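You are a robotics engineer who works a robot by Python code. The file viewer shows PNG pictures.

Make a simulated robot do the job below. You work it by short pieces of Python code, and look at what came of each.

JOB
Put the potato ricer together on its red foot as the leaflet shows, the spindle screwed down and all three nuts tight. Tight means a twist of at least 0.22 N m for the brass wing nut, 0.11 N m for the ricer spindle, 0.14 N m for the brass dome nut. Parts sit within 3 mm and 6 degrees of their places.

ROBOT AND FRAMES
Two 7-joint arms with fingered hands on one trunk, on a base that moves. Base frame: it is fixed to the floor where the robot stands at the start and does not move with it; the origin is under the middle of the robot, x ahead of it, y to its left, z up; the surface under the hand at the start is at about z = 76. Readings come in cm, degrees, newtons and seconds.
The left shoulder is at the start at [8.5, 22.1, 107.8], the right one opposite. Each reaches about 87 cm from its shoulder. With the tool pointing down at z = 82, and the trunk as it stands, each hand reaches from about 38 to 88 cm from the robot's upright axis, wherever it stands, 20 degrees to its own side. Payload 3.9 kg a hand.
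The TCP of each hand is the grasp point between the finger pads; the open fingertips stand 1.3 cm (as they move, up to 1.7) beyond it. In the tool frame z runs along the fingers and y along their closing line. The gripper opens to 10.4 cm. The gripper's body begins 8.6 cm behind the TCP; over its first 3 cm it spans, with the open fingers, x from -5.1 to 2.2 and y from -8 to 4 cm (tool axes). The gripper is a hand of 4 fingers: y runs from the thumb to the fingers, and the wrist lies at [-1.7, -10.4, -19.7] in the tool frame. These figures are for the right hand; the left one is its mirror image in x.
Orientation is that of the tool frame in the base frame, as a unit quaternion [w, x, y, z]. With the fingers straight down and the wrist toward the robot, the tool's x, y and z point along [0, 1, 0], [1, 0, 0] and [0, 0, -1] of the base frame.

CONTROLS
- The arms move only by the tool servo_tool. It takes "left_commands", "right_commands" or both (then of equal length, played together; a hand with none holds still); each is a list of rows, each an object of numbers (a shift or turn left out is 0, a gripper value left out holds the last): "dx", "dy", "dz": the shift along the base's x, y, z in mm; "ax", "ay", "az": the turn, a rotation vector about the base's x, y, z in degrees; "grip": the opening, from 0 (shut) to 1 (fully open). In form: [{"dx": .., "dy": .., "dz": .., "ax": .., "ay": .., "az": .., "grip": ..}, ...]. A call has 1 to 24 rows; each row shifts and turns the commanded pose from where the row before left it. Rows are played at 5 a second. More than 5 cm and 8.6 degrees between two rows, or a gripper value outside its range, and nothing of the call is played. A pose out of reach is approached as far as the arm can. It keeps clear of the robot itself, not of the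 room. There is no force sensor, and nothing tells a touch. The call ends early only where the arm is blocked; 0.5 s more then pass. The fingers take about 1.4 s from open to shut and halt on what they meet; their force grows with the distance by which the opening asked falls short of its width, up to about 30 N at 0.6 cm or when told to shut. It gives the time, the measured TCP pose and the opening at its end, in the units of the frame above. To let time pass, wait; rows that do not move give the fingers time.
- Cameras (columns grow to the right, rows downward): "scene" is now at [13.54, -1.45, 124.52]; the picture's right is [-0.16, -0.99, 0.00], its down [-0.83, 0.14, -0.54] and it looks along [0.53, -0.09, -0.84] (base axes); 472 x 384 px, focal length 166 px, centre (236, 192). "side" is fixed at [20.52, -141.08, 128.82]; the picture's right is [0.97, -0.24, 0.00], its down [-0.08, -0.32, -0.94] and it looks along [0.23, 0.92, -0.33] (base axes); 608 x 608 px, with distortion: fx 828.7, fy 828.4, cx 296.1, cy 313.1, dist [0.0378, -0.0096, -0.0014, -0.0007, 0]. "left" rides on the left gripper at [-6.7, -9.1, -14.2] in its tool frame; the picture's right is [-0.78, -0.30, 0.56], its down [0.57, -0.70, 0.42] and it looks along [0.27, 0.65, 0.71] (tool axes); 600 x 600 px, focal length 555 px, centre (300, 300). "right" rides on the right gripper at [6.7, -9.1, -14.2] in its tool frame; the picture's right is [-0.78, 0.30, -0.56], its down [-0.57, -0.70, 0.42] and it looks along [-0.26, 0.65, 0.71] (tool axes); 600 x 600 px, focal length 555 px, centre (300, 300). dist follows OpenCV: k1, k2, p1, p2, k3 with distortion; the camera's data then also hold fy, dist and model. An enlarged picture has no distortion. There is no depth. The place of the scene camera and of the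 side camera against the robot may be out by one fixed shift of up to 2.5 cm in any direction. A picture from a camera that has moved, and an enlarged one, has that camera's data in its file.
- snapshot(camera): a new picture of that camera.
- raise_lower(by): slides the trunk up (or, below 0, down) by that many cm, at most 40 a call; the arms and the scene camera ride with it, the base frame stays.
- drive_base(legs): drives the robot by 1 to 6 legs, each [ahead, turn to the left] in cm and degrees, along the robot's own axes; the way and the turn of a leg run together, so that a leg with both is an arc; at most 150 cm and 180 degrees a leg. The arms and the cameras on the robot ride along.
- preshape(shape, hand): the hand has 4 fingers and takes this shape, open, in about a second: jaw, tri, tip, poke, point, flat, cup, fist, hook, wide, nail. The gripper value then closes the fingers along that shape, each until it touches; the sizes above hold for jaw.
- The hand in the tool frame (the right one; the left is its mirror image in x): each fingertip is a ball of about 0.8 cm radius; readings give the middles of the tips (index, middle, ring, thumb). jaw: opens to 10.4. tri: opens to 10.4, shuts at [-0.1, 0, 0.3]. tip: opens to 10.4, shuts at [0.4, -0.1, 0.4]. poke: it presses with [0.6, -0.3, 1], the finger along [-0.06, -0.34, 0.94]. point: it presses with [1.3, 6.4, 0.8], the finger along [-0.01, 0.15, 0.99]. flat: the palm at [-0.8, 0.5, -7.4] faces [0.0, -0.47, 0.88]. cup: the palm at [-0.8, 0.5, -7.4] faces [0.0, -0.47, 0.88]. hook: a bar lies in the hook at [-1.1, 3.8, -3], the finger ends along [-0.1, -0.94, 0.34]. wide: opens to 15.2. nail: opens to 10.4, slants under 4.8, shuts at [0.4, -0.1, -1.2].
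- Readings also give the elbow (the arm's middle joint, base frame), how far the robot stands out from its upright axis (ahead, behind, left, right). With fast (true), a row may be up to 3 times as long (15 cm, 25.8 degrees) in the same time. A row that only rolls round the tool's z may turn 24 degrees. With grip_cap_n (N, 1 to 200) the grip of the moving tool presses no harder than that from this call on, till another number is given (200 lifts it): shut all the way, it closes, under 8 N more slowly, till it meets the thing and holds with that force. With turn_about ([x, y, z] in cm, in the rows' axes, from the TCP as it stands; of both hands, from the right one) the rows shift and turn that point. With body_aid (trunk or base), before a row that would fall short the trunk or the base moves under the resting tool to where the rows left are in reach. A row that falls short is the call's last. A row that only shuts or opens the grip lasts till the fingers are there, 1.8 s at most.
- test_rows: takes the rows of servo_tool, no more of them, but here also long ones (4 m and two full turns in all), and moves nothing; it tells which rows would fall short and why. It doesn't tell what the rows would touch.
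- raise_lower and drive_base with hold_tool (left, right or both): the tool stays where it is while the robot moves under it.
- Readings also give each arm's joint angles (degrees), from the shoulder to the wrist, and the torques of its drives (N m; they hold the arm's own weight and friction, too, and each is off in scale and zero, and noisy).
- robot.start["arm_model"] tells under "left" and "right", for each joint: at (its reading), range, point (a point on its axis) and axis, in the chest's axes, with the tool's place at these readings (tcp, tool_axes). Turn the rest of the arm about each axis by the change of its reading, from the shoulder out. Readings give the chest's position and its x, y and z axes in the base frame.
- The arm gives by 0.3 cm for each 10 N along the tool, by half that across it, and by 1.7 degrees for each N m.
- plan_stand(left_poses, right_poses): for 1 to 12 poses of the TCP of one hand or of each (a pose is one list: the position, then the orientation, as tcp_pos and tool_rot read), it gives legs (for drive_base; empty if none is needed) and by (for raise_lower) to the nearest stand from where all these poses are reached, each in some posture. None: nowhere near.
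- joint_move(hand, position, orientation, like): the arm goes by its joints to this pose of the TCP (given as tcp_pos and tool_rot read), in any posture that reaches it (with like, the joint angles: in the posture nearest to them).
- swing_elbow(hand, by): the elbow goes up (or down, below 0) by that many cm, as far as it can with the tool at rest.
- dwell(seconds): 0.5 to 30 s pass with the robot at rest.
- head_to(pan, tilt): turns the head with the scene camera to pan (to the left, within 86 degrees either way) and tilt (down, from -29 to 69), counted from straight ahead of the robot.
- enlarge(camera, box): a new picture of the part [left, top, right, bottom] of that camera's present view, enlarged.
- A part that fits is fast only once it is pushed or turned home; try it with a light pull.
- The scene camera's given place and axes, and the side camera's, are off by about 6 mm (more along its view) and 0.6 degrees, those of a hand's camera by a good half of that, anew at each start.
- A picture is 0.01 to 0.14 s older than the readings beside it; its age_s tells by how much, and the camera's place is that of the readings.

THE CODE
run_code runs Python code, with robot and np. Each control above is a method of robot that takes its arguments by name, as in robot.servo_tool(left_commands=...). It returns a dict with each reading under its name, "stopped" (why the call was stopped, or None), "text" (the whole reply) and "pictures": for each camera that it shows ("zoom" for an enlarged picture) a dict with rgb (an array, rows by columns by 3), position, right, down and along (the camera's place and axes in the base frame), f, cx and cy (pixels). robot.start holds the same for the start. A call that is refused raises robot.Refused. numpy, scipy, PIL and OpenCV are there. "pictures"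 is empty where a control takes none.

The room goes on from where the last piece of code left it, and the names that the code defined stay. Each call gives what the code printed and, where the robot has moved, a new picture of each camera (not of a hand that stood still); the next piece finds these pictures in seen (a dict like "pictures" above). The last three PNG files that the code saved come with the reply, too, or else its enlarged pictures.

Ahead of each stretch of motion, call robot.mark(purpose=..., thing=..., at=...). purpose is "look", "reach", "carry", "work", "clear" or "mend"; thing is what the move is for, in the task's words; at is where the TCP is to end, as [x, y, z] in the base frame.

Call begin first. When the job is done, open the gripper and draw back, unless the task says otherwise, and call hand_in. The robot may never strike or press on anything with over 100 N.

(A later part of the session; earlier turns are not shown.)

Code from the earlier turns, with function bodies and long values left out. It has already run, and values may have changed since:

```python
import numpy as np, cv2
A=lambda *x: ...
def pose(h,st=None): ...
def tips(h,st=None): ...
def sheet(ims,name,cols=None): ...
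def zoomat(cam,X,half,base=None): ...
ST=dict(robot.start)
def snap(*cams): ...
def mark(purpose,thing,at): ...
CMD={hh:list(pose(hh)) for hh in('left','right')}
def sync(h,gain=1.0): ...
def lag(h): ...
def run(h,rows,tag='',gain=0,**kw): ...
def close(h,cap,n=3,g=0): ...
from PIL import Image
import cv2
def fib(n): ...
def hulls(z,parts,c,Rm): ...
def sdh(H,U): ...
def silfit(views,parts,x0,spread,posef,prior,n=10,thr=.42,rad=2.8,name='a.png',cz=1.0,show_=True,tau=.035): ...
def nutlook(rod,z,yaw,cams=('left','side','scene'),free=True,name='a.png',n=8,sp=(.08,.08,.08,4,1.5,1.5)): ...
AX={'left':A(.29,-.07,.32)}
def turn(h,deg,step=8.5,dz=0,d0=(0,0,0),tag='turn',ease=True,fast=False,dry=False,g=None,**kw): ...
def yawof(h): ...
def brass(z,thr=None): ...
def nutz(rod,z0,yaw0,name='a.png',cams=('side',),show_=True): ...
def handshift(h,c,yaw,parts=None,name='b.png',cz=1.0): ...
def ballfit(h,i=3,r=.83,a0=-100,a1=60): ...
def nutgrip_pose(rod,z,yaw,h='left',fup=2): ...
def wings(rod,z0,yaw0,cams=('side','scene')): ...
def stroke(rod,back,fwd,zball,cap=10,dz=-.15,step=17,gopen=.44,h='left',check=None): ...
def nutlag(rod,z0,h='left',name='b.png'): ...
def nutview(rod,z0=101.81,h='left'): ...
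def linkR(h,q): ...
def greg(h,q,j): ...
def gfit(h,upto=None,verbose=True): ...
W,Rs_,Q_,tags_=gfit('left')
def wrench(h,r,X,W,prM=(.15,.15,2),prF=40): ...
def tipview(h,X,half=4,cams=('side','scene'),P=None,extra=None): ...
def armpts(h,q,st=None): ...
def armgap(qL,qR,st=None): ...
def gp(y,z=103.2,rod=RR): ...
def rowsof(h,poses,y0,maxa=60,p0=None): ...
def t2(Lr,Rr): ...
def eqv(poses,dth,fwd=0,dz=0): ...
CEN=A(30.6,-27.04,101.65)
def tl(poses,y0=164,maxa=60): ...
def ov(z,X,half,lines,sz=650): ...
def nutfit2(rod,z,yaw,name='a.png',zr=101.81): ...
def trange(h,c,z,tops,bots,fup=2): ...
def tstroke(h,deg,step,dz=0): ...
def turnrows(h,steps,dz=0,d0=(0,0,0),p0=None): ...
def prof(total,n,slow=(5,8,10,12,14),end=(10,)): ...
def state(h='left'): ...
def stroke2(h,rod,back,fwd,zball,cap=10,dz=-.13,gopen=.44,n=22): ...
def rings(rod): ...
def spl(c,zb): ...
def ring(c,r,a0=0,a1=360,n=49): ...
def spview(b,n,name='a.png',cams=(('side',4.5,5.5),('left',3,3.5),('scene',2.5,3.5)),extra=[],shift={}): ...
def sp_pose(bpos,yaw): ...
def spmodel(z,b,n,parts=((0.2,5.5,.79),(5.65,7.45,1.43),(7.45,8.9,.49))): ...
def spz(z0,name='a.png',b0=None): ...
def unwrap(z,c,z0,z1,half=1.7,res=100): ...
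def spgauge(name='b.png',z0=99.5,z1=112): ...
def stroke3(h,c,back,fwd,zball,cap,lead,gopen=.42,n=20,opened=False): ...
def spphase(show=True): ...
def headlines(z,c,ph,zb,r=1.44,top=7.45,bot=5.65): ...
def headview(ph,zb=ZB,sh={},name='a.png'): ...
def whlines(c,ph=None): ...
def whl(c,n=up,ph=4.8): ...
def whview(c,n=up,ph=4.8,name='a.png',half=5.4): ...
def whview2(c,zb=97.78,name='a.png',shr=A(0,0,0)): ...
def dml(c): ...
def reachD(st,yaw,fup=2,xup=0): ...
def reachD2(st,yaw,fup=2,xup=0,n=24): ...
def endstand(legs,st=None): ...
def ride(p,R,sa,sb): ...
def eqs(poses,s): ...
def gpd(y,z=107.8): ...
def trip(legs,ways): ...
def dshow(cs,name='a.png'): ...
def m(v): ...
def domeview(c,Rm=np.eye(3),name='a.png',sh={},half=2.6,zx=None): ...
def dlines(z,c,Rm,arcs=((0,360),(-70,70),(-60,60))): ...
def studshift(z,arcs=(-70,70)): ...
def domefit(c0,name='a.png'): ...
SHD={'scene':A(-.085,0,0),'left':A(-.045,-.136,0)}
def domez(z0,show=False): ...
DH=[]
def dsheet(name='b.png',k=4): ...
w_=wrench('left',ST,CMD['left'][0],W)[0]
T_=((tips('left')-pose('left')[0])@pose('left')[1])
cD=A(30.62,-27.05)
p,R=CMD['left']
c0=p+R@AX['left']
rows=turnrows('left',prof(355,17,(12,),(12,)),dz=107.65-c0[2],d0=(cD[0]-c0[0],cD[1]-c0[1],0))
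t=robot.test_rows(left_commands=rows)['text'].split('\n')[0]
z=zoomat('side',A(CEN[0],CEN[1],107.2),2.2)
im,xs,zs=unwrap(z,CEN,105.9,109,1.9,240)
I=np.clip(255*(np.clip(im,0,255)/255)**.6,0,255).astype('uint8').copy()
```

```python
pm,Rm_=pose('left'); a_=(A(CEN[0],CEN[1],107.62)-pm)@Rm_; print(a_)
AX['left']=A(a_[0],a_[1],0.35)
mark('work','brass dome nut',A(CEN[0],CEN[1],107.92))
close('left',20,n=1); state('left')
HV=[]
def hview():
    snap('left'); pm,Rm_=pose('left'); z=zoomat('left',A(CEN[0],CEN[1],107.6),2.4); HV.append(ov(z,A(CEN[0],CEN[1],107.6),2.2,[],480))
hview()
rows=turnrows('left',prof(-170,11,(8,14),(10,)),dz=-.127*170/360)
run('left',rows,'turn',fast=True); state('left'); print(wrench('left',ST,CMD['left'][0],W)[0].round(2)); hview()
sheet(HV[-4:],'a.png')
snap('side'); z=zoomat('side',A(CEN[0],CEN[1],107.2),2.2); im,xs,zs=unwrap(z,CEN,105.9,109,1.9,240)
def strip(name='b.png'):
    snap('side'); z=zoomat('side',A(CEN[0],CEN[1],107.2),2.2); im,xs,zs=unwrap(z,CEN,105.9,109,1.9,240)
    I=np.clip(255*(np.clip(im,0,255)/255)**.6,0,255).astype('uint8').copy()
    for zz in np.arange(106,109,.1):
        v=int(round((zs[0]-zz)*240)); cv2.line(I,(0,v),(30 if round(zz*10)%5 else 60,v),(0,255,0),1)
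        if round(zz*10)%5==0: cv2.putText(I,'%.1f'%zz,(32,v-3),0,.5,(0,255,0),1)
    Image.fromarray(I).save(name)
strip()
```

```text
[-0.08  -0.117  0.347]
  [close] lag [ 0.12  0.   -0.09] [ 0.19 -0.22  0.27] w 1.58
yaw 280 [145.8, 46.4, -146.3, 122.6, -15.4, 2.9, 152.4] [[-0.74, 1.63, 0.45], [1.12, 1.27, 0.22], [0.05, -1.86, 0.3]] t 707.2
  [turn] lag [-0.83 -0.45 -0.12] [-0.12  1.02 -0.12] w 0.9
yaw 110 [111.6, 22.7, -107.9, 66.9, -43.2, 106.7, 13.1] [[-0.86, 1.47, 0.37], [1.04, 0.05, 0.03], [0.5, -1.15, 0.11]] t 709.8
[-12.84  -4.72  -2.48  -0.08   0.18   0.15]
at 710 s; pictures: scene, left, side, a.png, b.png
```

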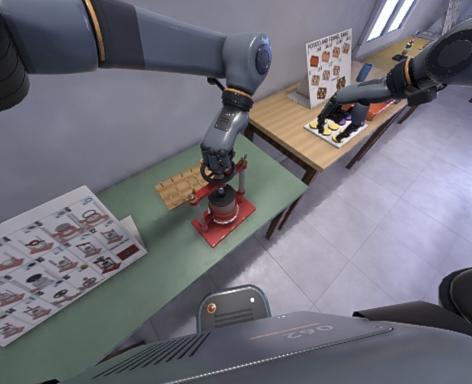

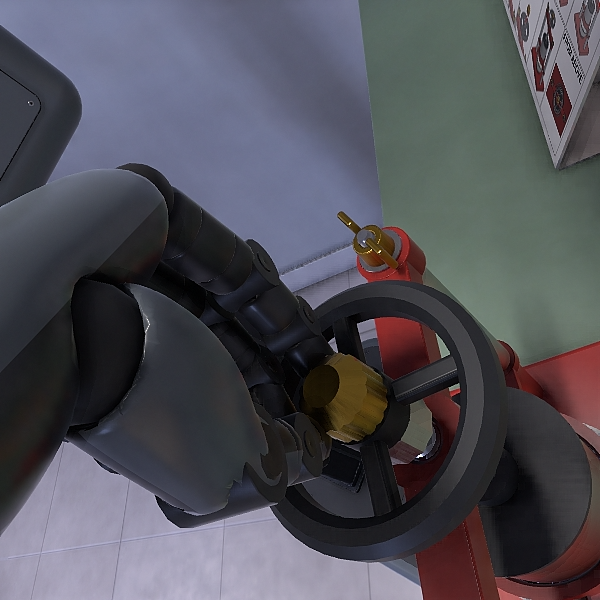

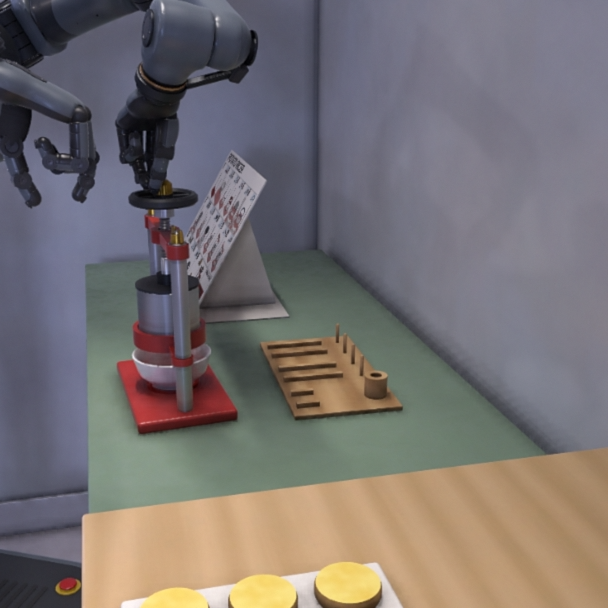

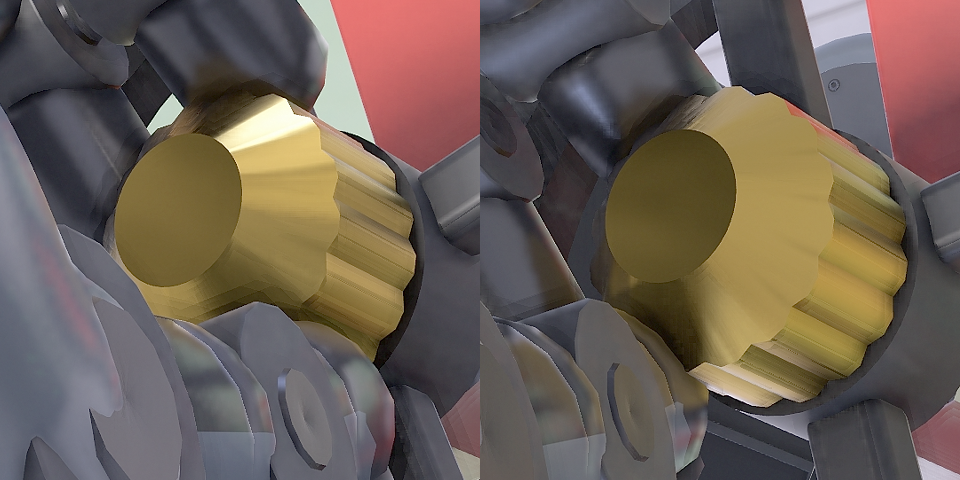

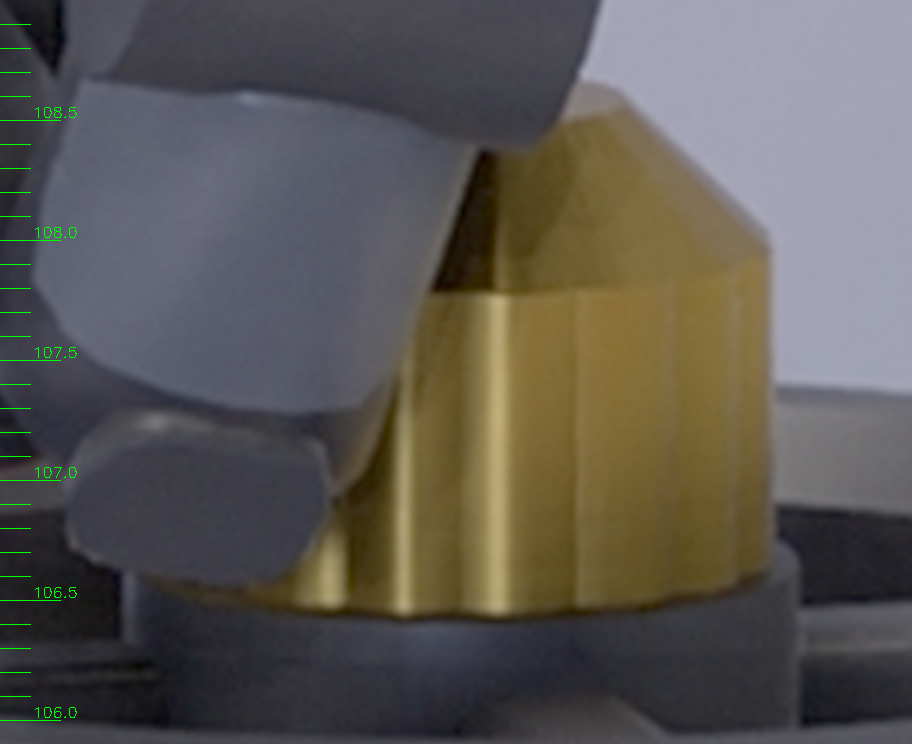

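```python
mark('mend','brass dome nut',A(CEN[0],CEN[1],107.95))
run('left',[dict(grip=.38)],'open'); state('left'); print(wrench('left',ST,CMD['left'][0],W)[0].round(2))
pm,Rm_=pose('left'); print((A(CEN[0],CEN[1],107.62)-pm)@Rm_, pm+Rm_@AX['left'])
strip(); domeview(A(CEN[0],CEN[1],106.65),sh=SHD)
```

```text
[open] lag [ 0.07 -0.16 -0.08] [ 0.04  0.12 -0.12] w 4.08
yaw 110 [111.9, 22.7, -108.4, 66.7, -43.9, 106.8, 12.9] [[-0.92, 2.7, 0.38], [1.07, 2.8, 0.43], [0.01, -2.9, 0.27]] t 711.5
[ 0.2  -0.31  1.04  0.03  0.04  0.02]
[-0.195 -0.039  0.235] [ 30.516 -27.152 107.507]
at 711 s; pictures: scene, left, side, b.png, a.png
```

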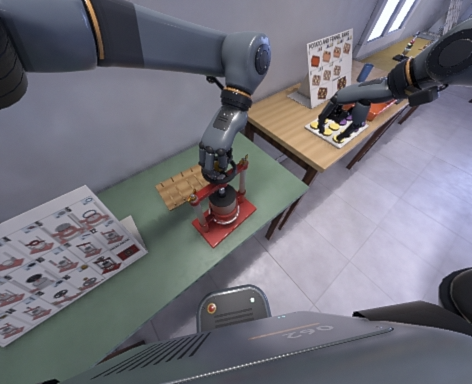

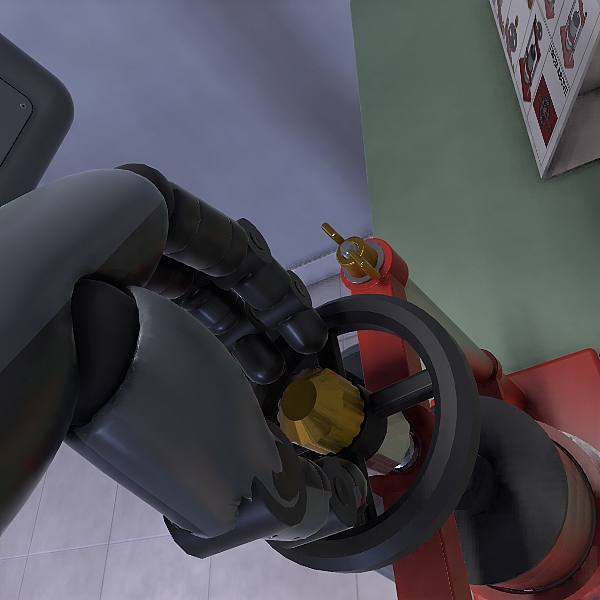

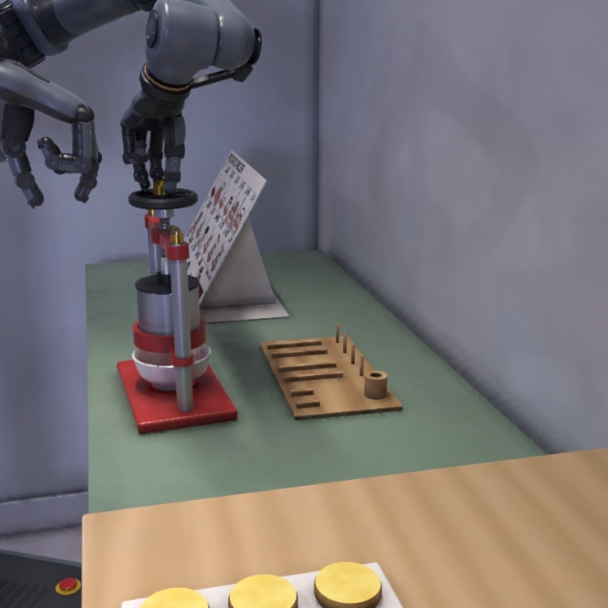

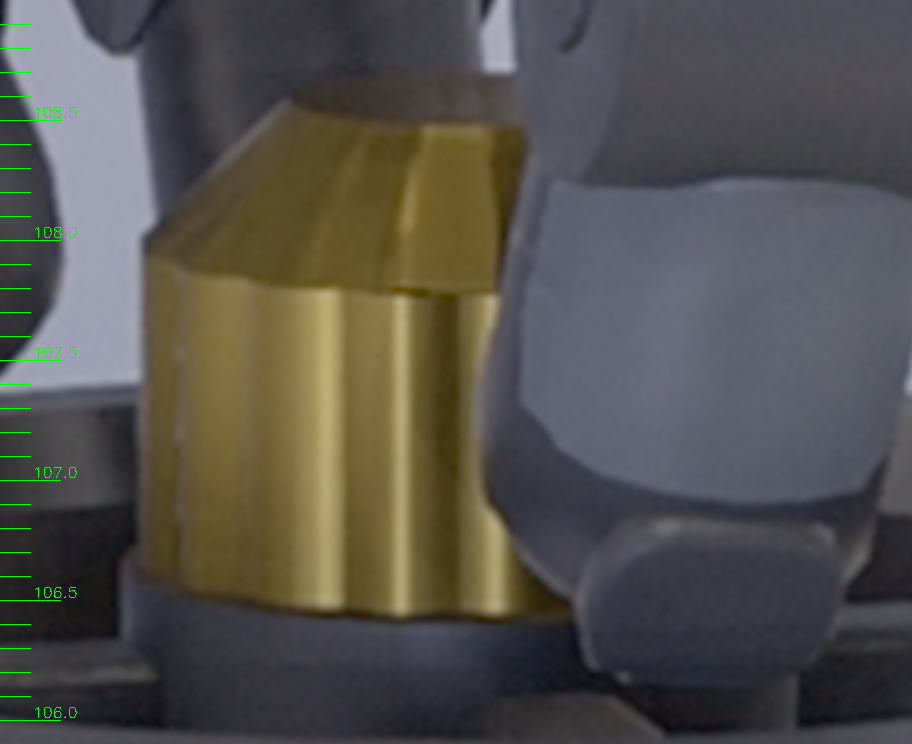

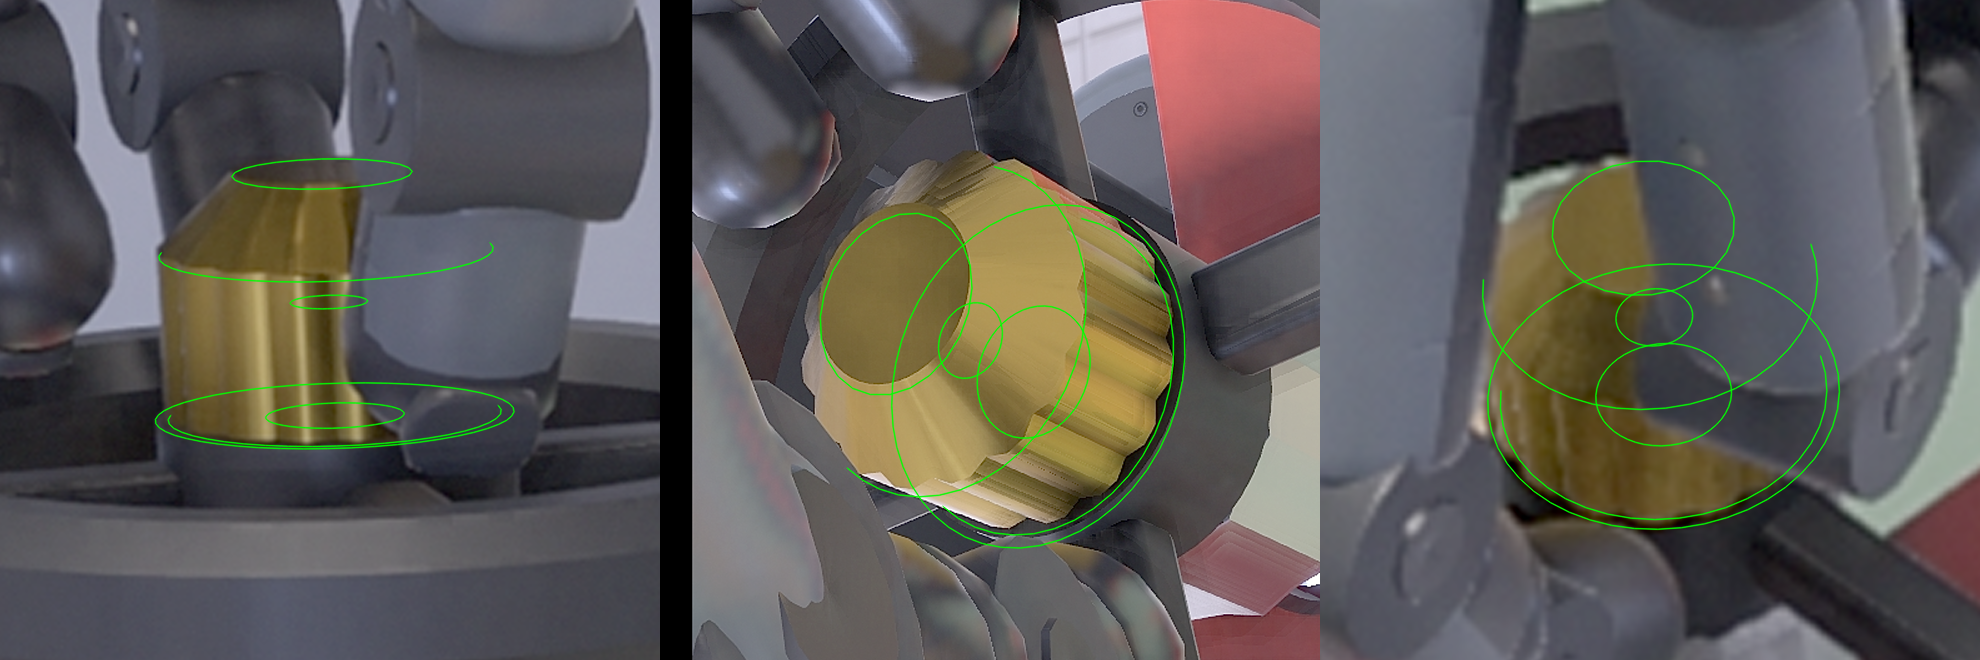

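```python
ims=[]
for _ in range(3):
    snap('side'); z=zoomat('side',A(CEN[0],CEN[1],107.2),2.2); im,xs,zs=unwrap(z,CEN,106.3,110.2,1.9,120); ims.append(im)
imN=np.mean(ims,0)
print(len(DH))
im0=DH[-5][0]
def big(im,z0=106.3,z1=107.3):
    v0=int((zs[0]-z1)*120); I=im[v0:]; I=np.clip(255*(np.clip(I,0,255)/120)**.8,0,255).astype('uint8'); I=cv2.resize(I,None,fx=4,fy=4,interpolation=cv2.INTER_CUBIC)
    for zz in np.arange(106.3,107.3,.1):
        v=int(round(((zs[0]-zz)*120-v0+.5)*4)); cv2.line(I,(0,v),(60,v),(0,255,0),1); cv2.putText(I,'%.1f'%zz,(62,v+4),0,.5,(0,255,0),1)
    return I
Image.fromarray(np.vstack([big(im0),big(imN)])).save('b.png')
for x0 in (-.6,-.3,0):
    j=np.argmin(abs(xs-x0)); sl=(zs<106.62)
    print(x0,'z',zs[sl][::2].round(2).tolist()); print('  old',im0[sl][::2,j-8:j+8].mean((1,2)).round().tolist()); print('  new',imN[sl][::2,j-8:j+8].mean((1,2)).round().tolist())
```

```text
7
-0.6 z [106.62, 106.6, 106.58, 106.57, 106.55, 106.53, 106.52, 106.5, 106.48, 106.47, 106.45, 106.43, 106.42, 106.4, 106.38, 106.37, 106.35, 106.33, 106.32, 106.3]
  old [23.0, 22.0, 21.0, 21.0, 21.0, 22.0, 23.0, 23.0, 23.0, 23.0, 24.0, 26.0, 28.0, 29.0, 29.0, 28.0, 26.0, 26.0, 26.0, 26.0]
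  new [79.0, 79.0, 78.0, 78.0, 77.0, 77.0, 81.0, 80.0, 65.0, 37.0, 16.0, 15.0, 26.0, 30.0, 29.0, 29.0, 28.0, 27.0, 27.0, 27.0]
-0.3 z [106.62, 106.6, 106.58, 106.57, 106.55, 106.53, 106.52, 106.5, 106.48, 106.47, 106.45, 106.43, 106.42, 106.4, 106.38, 106.37, 106.35, 106.33, 106.32, 106.3]
  old [57.0, 47.0, 32.0, 21.0, 21.0, 22.0, 23.0, 24.0, 24.0, 25.0, 26.0, 27.0, 28.0, 30.0, 32.0, 30.0, 29.0, 29.0, 28.0, 28.0]
  new [57.0, 57.0, 57.0, 57.0, 57.0, 56.0, 56.0, 57.0, 60.0, 54.0, 38.0, 18.0, 16.0, 25.0, 34.0, 34.0, 31.0, 30.0, 29.0, 28.0]
0 z [106.62, 106.6, 106.58, 106.57, 106.55, 106.53, 106.52, 106.5, 106.48, 106.47, 106.45, 106.43, 106.42, 106.4, 106.38, 106.37, 106.35, 106.33, 106.32, 106.3]
  old [41.0, 51.0, 58.0, 46.0, 29.0, 21.0, 24.0, 26.0, 26.0, 26.0, 28.0, 28.0, 29.0, 30.0, 32.0, 32.0, 30.0, 29.0, 29.0, 29.0]
  new [28.0, 28.0, 29.0, 29.0, 29.0, 29.0, 30.0, 31.0, 31.0, 27.0, 17.0, 10.0, 13.0, 25.0, 33.0, 34.0, 32.0, 30.0, 29.0, 28.0]
at 711 s; pictures: b.png
```

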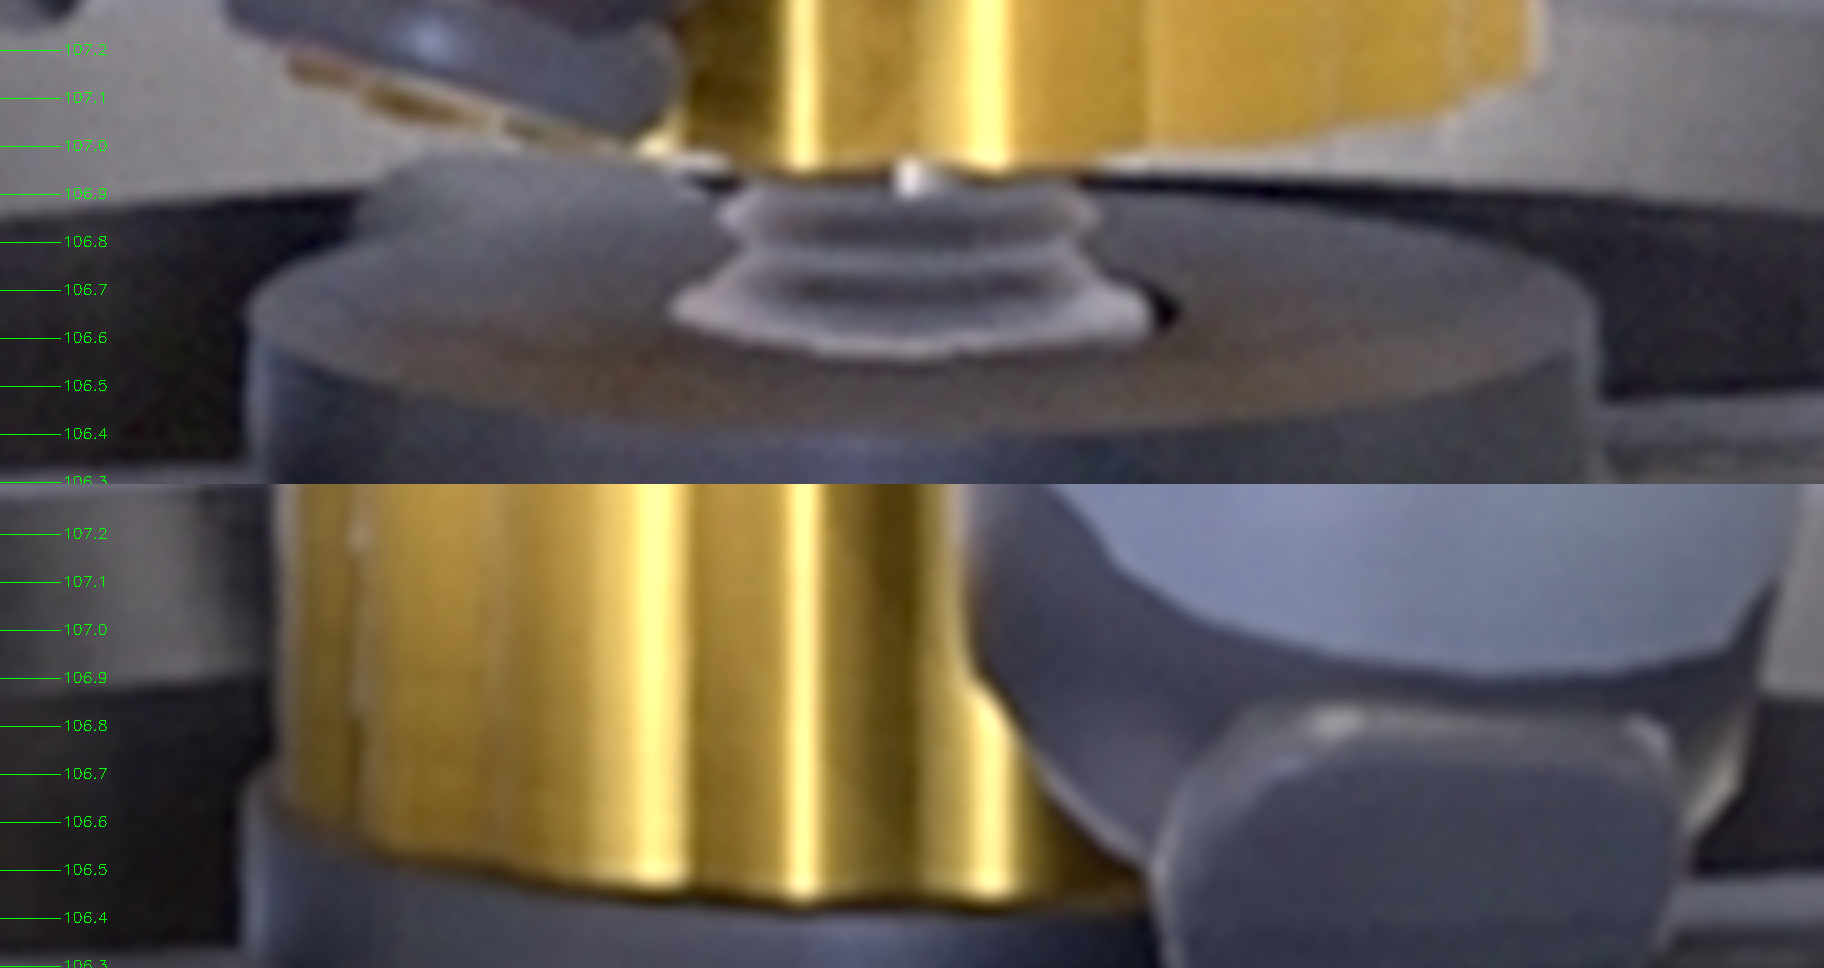

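```python
sync('left'); AX['left']=A(0.10,-0.08,0.35)
p,R=CMD['left']; c0=p+R@AX['left']; d=(A(CEN[0],CEN[1],107.56)-c0)*10; print(d)
mark('work','brass dome nut',p+d/10)
run('left',[dict(dx=d[0],dy=d[1],dz=d[2])],'centre')
pm,Rm_=pose('left'); print((A(CEN[0],CEN[1],107.56)-pm)@Rm_)
close('left',16,n=1); state('left'); print(wrench('left',ST,CMD['left'][0],W)[0].round(2))
HV=[]; hview()
def dstep(steps):
    rows=turnrows('left',-A(*steps) if len(steps)>1 else np.array([-steps[0]]),dz=-.125*sum(steps)/360*0.5)
    run('left',rows,'turn',fast=True); state('left'); w_=wrench('left',ST,CMD['left'][0],W)[0]; print('   wrench',w_.round(2),'j7',ST['left_joint torques'][6]); hview()
    pm,Rm_=pose('left'); T_=(tips('left')-pm)@Rm_; return w_,T_,(A(CEN[0],CEN[1],107.56)-pm)@Rm_
for k in range(3):
    w_,T_,a_=dstep([8,8,8]); print('   nut in tool',a_.round(2))
    if w_[5]>.17 or abs(T_[3,0])>.28 or abs(a_[0]-.1)>.25: break
sheet(HV[-4:],'a.png'); strip()
```

```text
[2.655 1.398 0.481]
  [centre] lag [ 0.06 -0.04  0.27] [-0.09 -0.13  0.  ] w 4.01
[ 0.141 -0.021  0.623]
  [close] lag [0.12 0.19 0.04] [-0.09 -0.13  0.  ] w 1.82
yaw 110 [111.9, 23.2, -108.5, 66.9, -44.1, 106.8, 12.6] [[-0.74, 1.37, 0.43], [1.05, 1.38, 0.28], [0.02, -1.91, 0.32]] t 713.8
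[ 1.24 -1.64 -0.08 -0.05  0.01  0.04]
  [turn] lag [0.05 0.18 0.03] [-0.3   0.09  0.28] w 1.63
yaw 86 [114.8, 21.9, -106.9, 70.7, -55.1, 107.6, -5.5] [[-0.74, 1.37, 0.43], [1.08, 1.3, 0.34], [-0.06, -1.92, 0.3]] t 714.8
   wrench [ 1.4  -1.93  1.09 -0.03  0.03  0.14] j7 0.04
   nut in tool [ 0.13 -0.26  0.37]
  [turn] lag [-0.31  0.18 -0.03] [0.4  0.24 0.17] w 1.54
yaw 62 [121.4, 21.8, -109.6, 78.4, -61.8, 101.8, -24.0] [[-0.8, 1.65, 0.42], [1.1, 1.09, 0.24], [0.33, -1.92, 0.19]] t 715.8
   wrench [-8.14  3.52 -0.65 -0.04 -0.01  0.03] j7 0.46
   nut in tool [-0.26 -0.1   0.3 ]
at 716 s; pictures: scene, left, side, a.png, b.png
```

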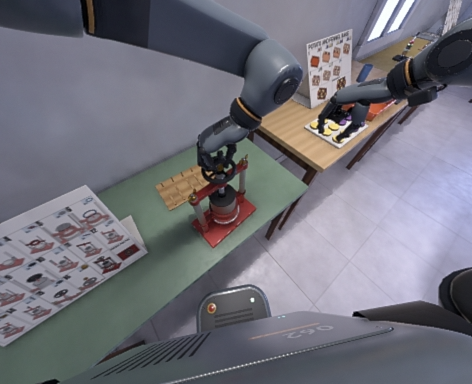

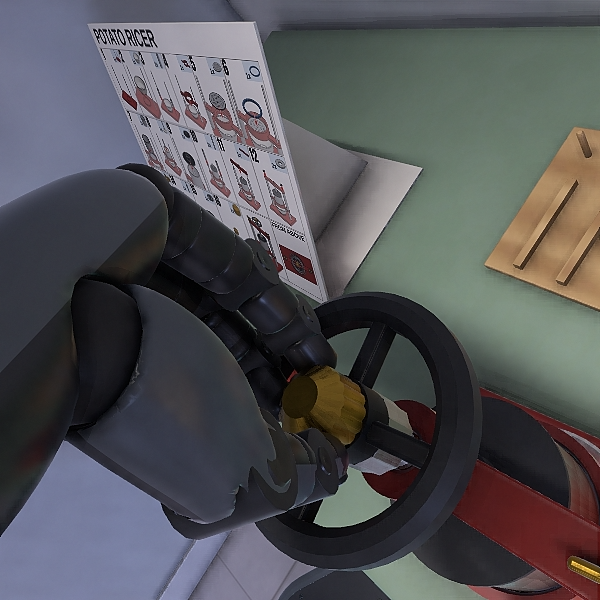

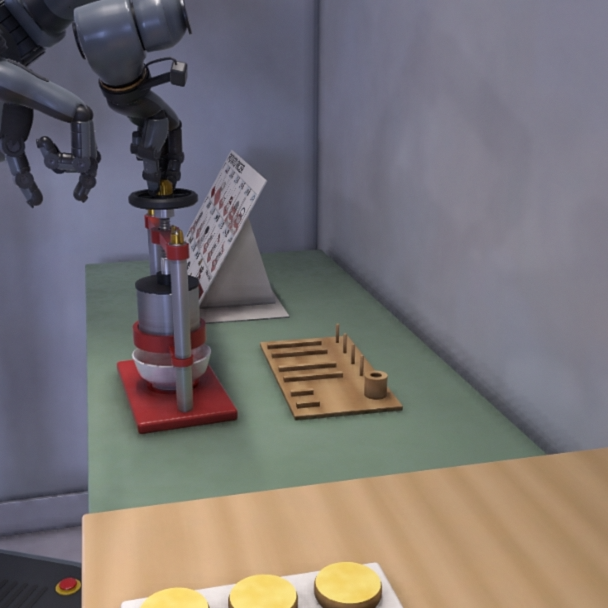

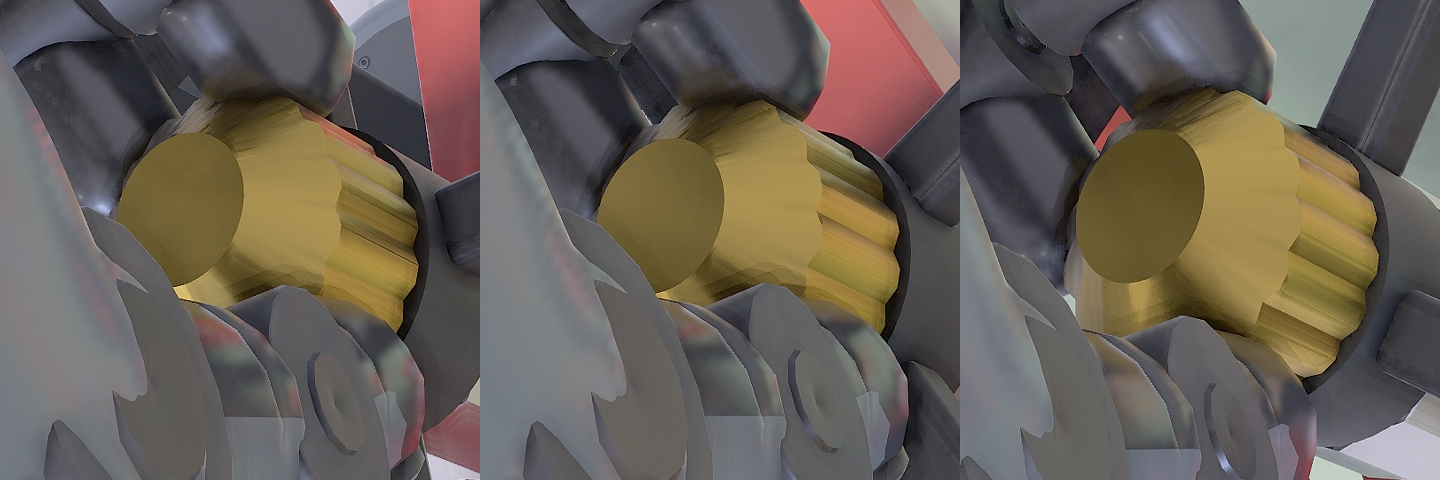

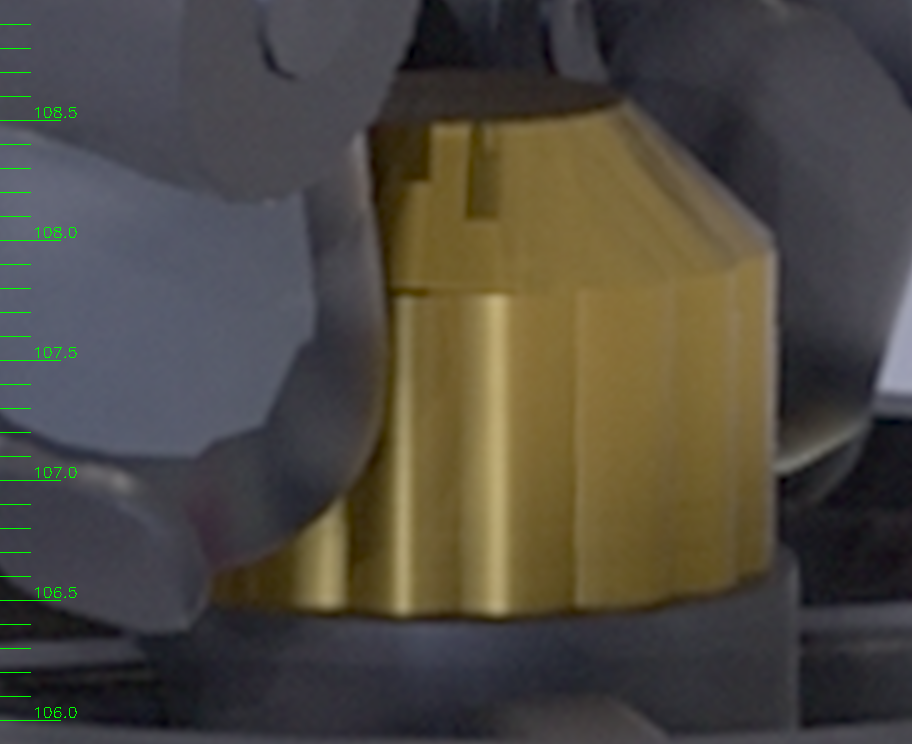

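```python
def nutim(n=3):
    ims=[]
    for _ in range(n):
        snap('side'); z=zoomat('side',A(CEN[0],CEN[1],107.2),2.2); im,xs,zs=unwrap(z,CEN,106.3,110.2,1.9,120); ims.append(im)
    return np.mean(ims,0)
imM=nutim()
def edge(im,x0,zlo,zhi,w=6):
    j=np.argmin(abs(xs-x0)); sl=(zs>zlo)&(zs<zhi); y=im[sl][:,j-w:j+w].mean(1); y=(y[:,0]+y[:,1])/2-y[:,2]*0
    g=np.abs(np.gradient(y)); g=np.where(g>.5*g.max(),g,0); return (zs[sl]*g).sum()/g.sum()
for x0 in (-.22,.17):
    print(x0,'base',round(edge(imN,x0,106.38,106.6),4),round(edge(imM,x0,106.38,106.6),4),'knurl top',round(edge(imN,x0,107.68,107.9),4),round(edge(imM,x0,107.68,107.9),4))
sl=(zs>106.55)&(zs<106.8)
import matplotlib
```

```text
-0.22 base 106.4428 106.4489 knurl top 107.7698 107.7795
0.17 base 106.4457 106.4458 knurl top 107.7712 107.7708
Traceback (most recent call last):
  File "code376", line 13, in <module>
    import matplotlib
ModuleNotFoundError: No module named 'matplotlib'
at 716 s; pictures: 2230_zoom.png, 2232_zoom.png, 2234_zoom.png
```

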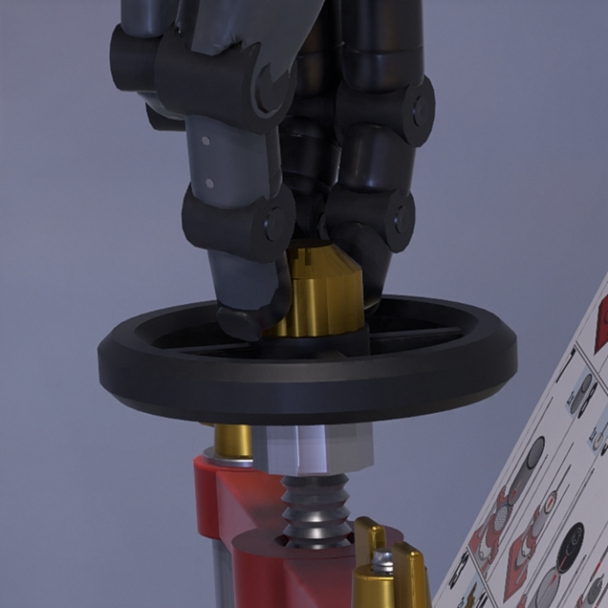

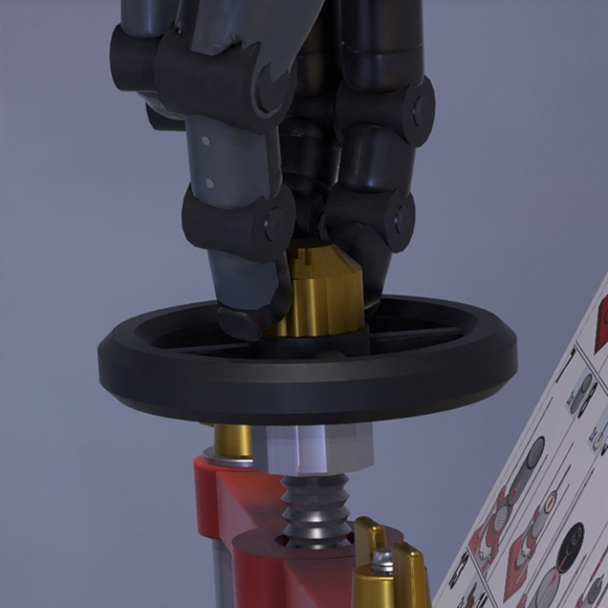

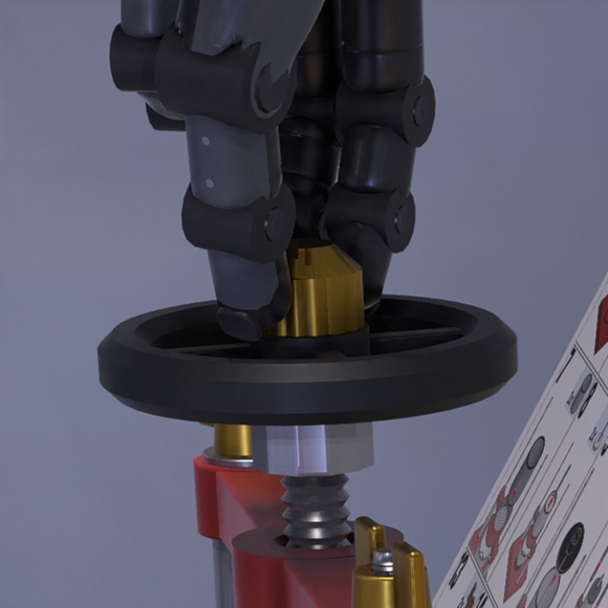

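```python
Image.fromarray(np.vstack([big(imN),big(imM)])).save('b.png')
sl=(zs>106.52)&(zs<106.7)
pa=imN[sl].mean((0,2)); pb=imM[sl].mean((0,2)); m=(xs>-.55)&(xs<.25)
for s in range(-6,7): print(s, round(np.corrcoef(pa[m],np.roll(pb,s)[m])[0,1],4),end='; ')
```

```text
-6 0.4901; -5 0.6196; -4 0.7358; -3 0.829; -2 0.8903; -1 0.9138; 0 0.8976; 1 0.844; 2 0.7584; 3 0.6483; 4 0.5227; 5 0.3907; 6 0.2604;
at 716 s; pictures: b.png
```

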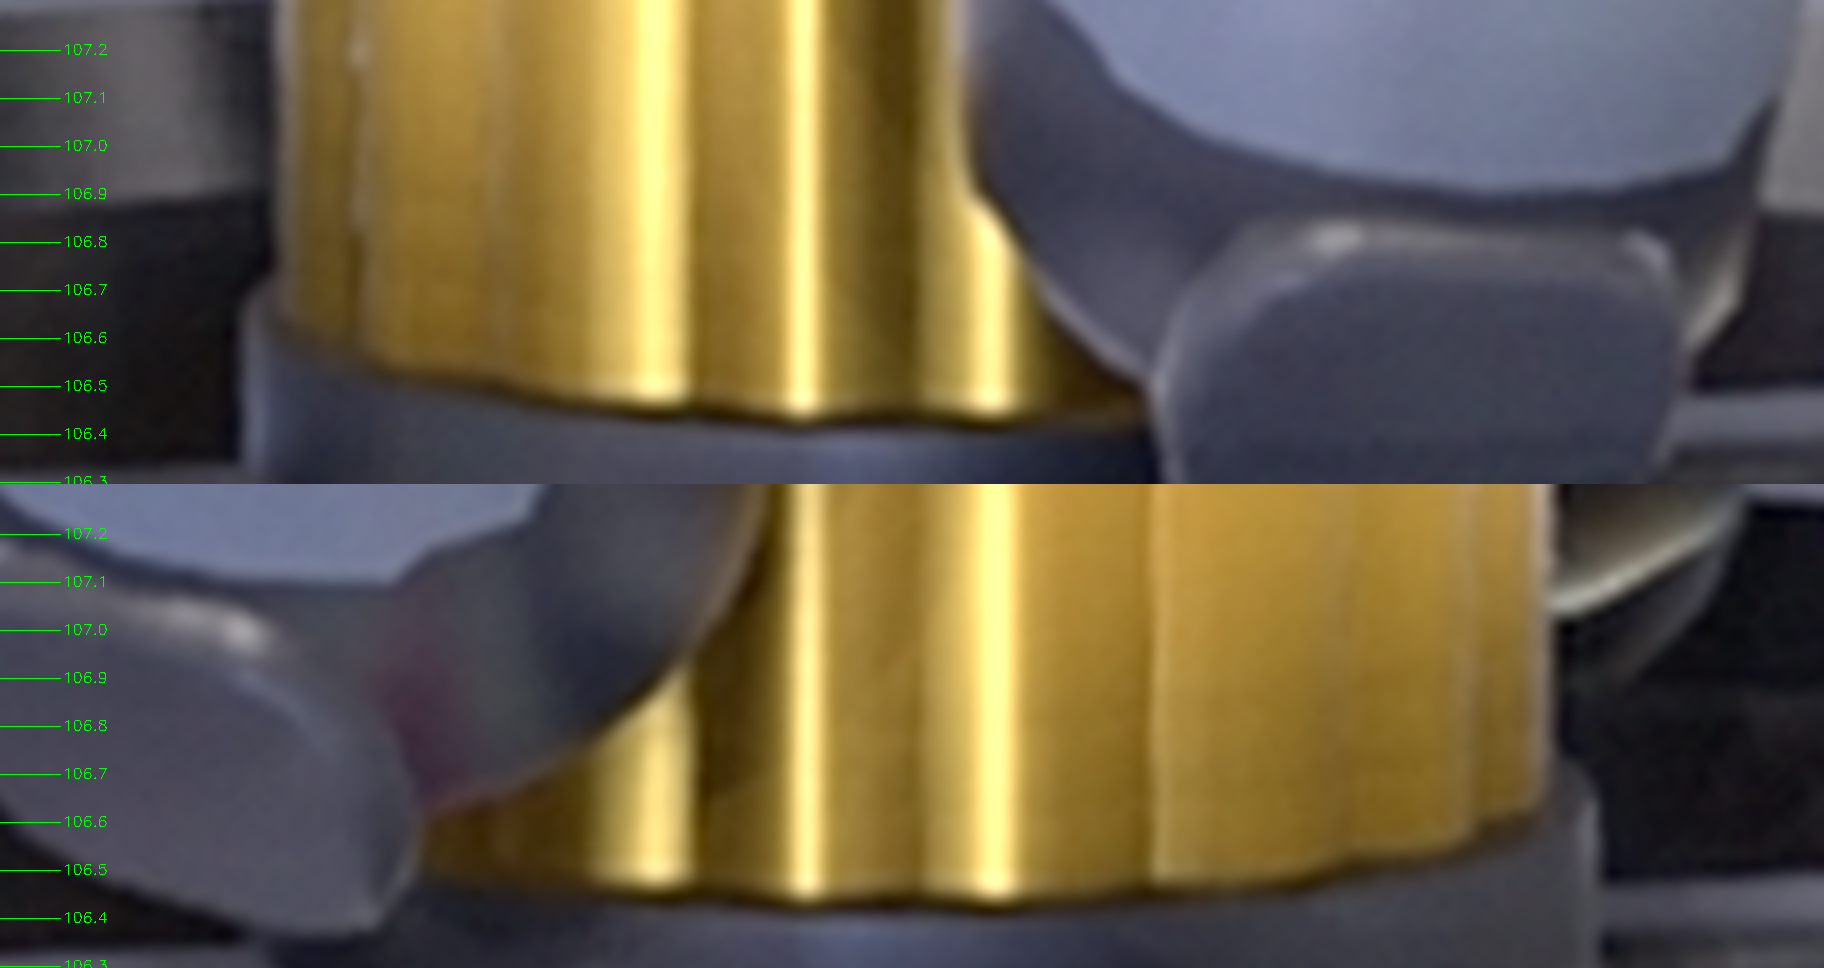

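```python
mark('work','brass dome nut',A(CEN[0],CEN[1],107.9))
run('left',[dict(grip=.33)],'open'); print(wrench('left',ST,CMD['left'][0],W)[0].round(2))
sync('left'); AX['left']=A(0.20,-0.12,0.35)
p,R=CMD['left']; c0=p+R@AX['left']; d=(A(CEN[0],CEN[1],107.5)-c0)*10; print(d)
if np.abs(d).max()>.5: run('left',[dict(dx=d[0],dy=d[1],dz=d[2])],'centre')
pm,Rm_=pose('left'); print((A(CEN[0],CEN[1],107.5)-pm)@Rm_)
close('left',30,n=1); state('left'); print(wrench('left',ST,CMD['left'][0],W)[0].round(2),ST['left_joint torques'])
pm,Rm_=pose('left'); a_=(A(CEN[0],CEN[1],107.5)-pm)@Rm_; print(a_)
HV=[]; hview()
if abs(a_[0]-.2)<.2:
    w_,T_,a_=dstep([12,13]); print('   nut in tool',a_.round(2),ST['left_joint torques'])
imP=nutim()
Image.fromarray(np.vstack([big(imM),big(imP)])).save('b.png'); sheet(HV,'a.png')
for x0 in (.17,.4,.7):
    print(x0,'base',round(edge(imM,x0,106.38,106.6),4),round(edge(imP,x0,106.38,106.6),4),'knurl top',round(edge(imM,x0,107.68,107.9),4),round(edge(imP,x0,107.68,107.9),4))
```

```text
[open] lag [0.1  0.03 0.08] [0.13 0.08 0.18] w 3.55
[-0.12 -0.93  3.26 -0.02 -0.09 -0.09]
[ 0.096 -0.439 -1.344]
  [centre] lag [-0.13  0.14  0.12] [-0.14 -0.08  0.11] w 3.56
[ 0.017 -0.188  0.469]
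  [close] lag [-0.13  0.13  0.08] [-0.14 -0.08  0.11] w 1.7
yaw 62 [121.4, 21.9, -109.6, 78.3, -62.1, 101.6, -23.9] [[-0.76, 1.32, 0.4], [1.0, 1.31, 0.41], [-0.01, -1.99, 0.19]] t 719.1
[-0.01  0.15  1.4  -0.06 -0.05 -0.1 ] [15.46, 7.27, 4.56, -5.24, 0.52, 0.67, 0.18]
[ 0.022 -0.179  0.429]
  [turn] lag [-0.22  0.3  -0.12] [-0.09  0.18 -0.16] w 1.46
yaw 37 [124.0, 26.0, -107.1, 89.0, -73.6, 94.6, -39.2] [[-0.85, 1.51, 0.45], [1.14, 1.01, 0.28], [-0.36, -1.95, 0.2]] t 720.0
   wrench [-3.98  5.52  2.18 -0.11 -0.17  0.04] j7 0.2
   nut in tool [-0.16 -0.12  0.15] [15.36, 7.72, 5.02, -7.29, -0.67, -0.48, 0.2]
0.17 base 106.4458 106.4455 knurl top 107.7708 107.7703
0.4 base 106.4587 106.4622 knurl top 107.7744 107.7804
0.7 base 106.4819 106.4798 knurl top 107.8193 107.8344
at 720 s; pictures: scene, left, side, b.png, a.png
```

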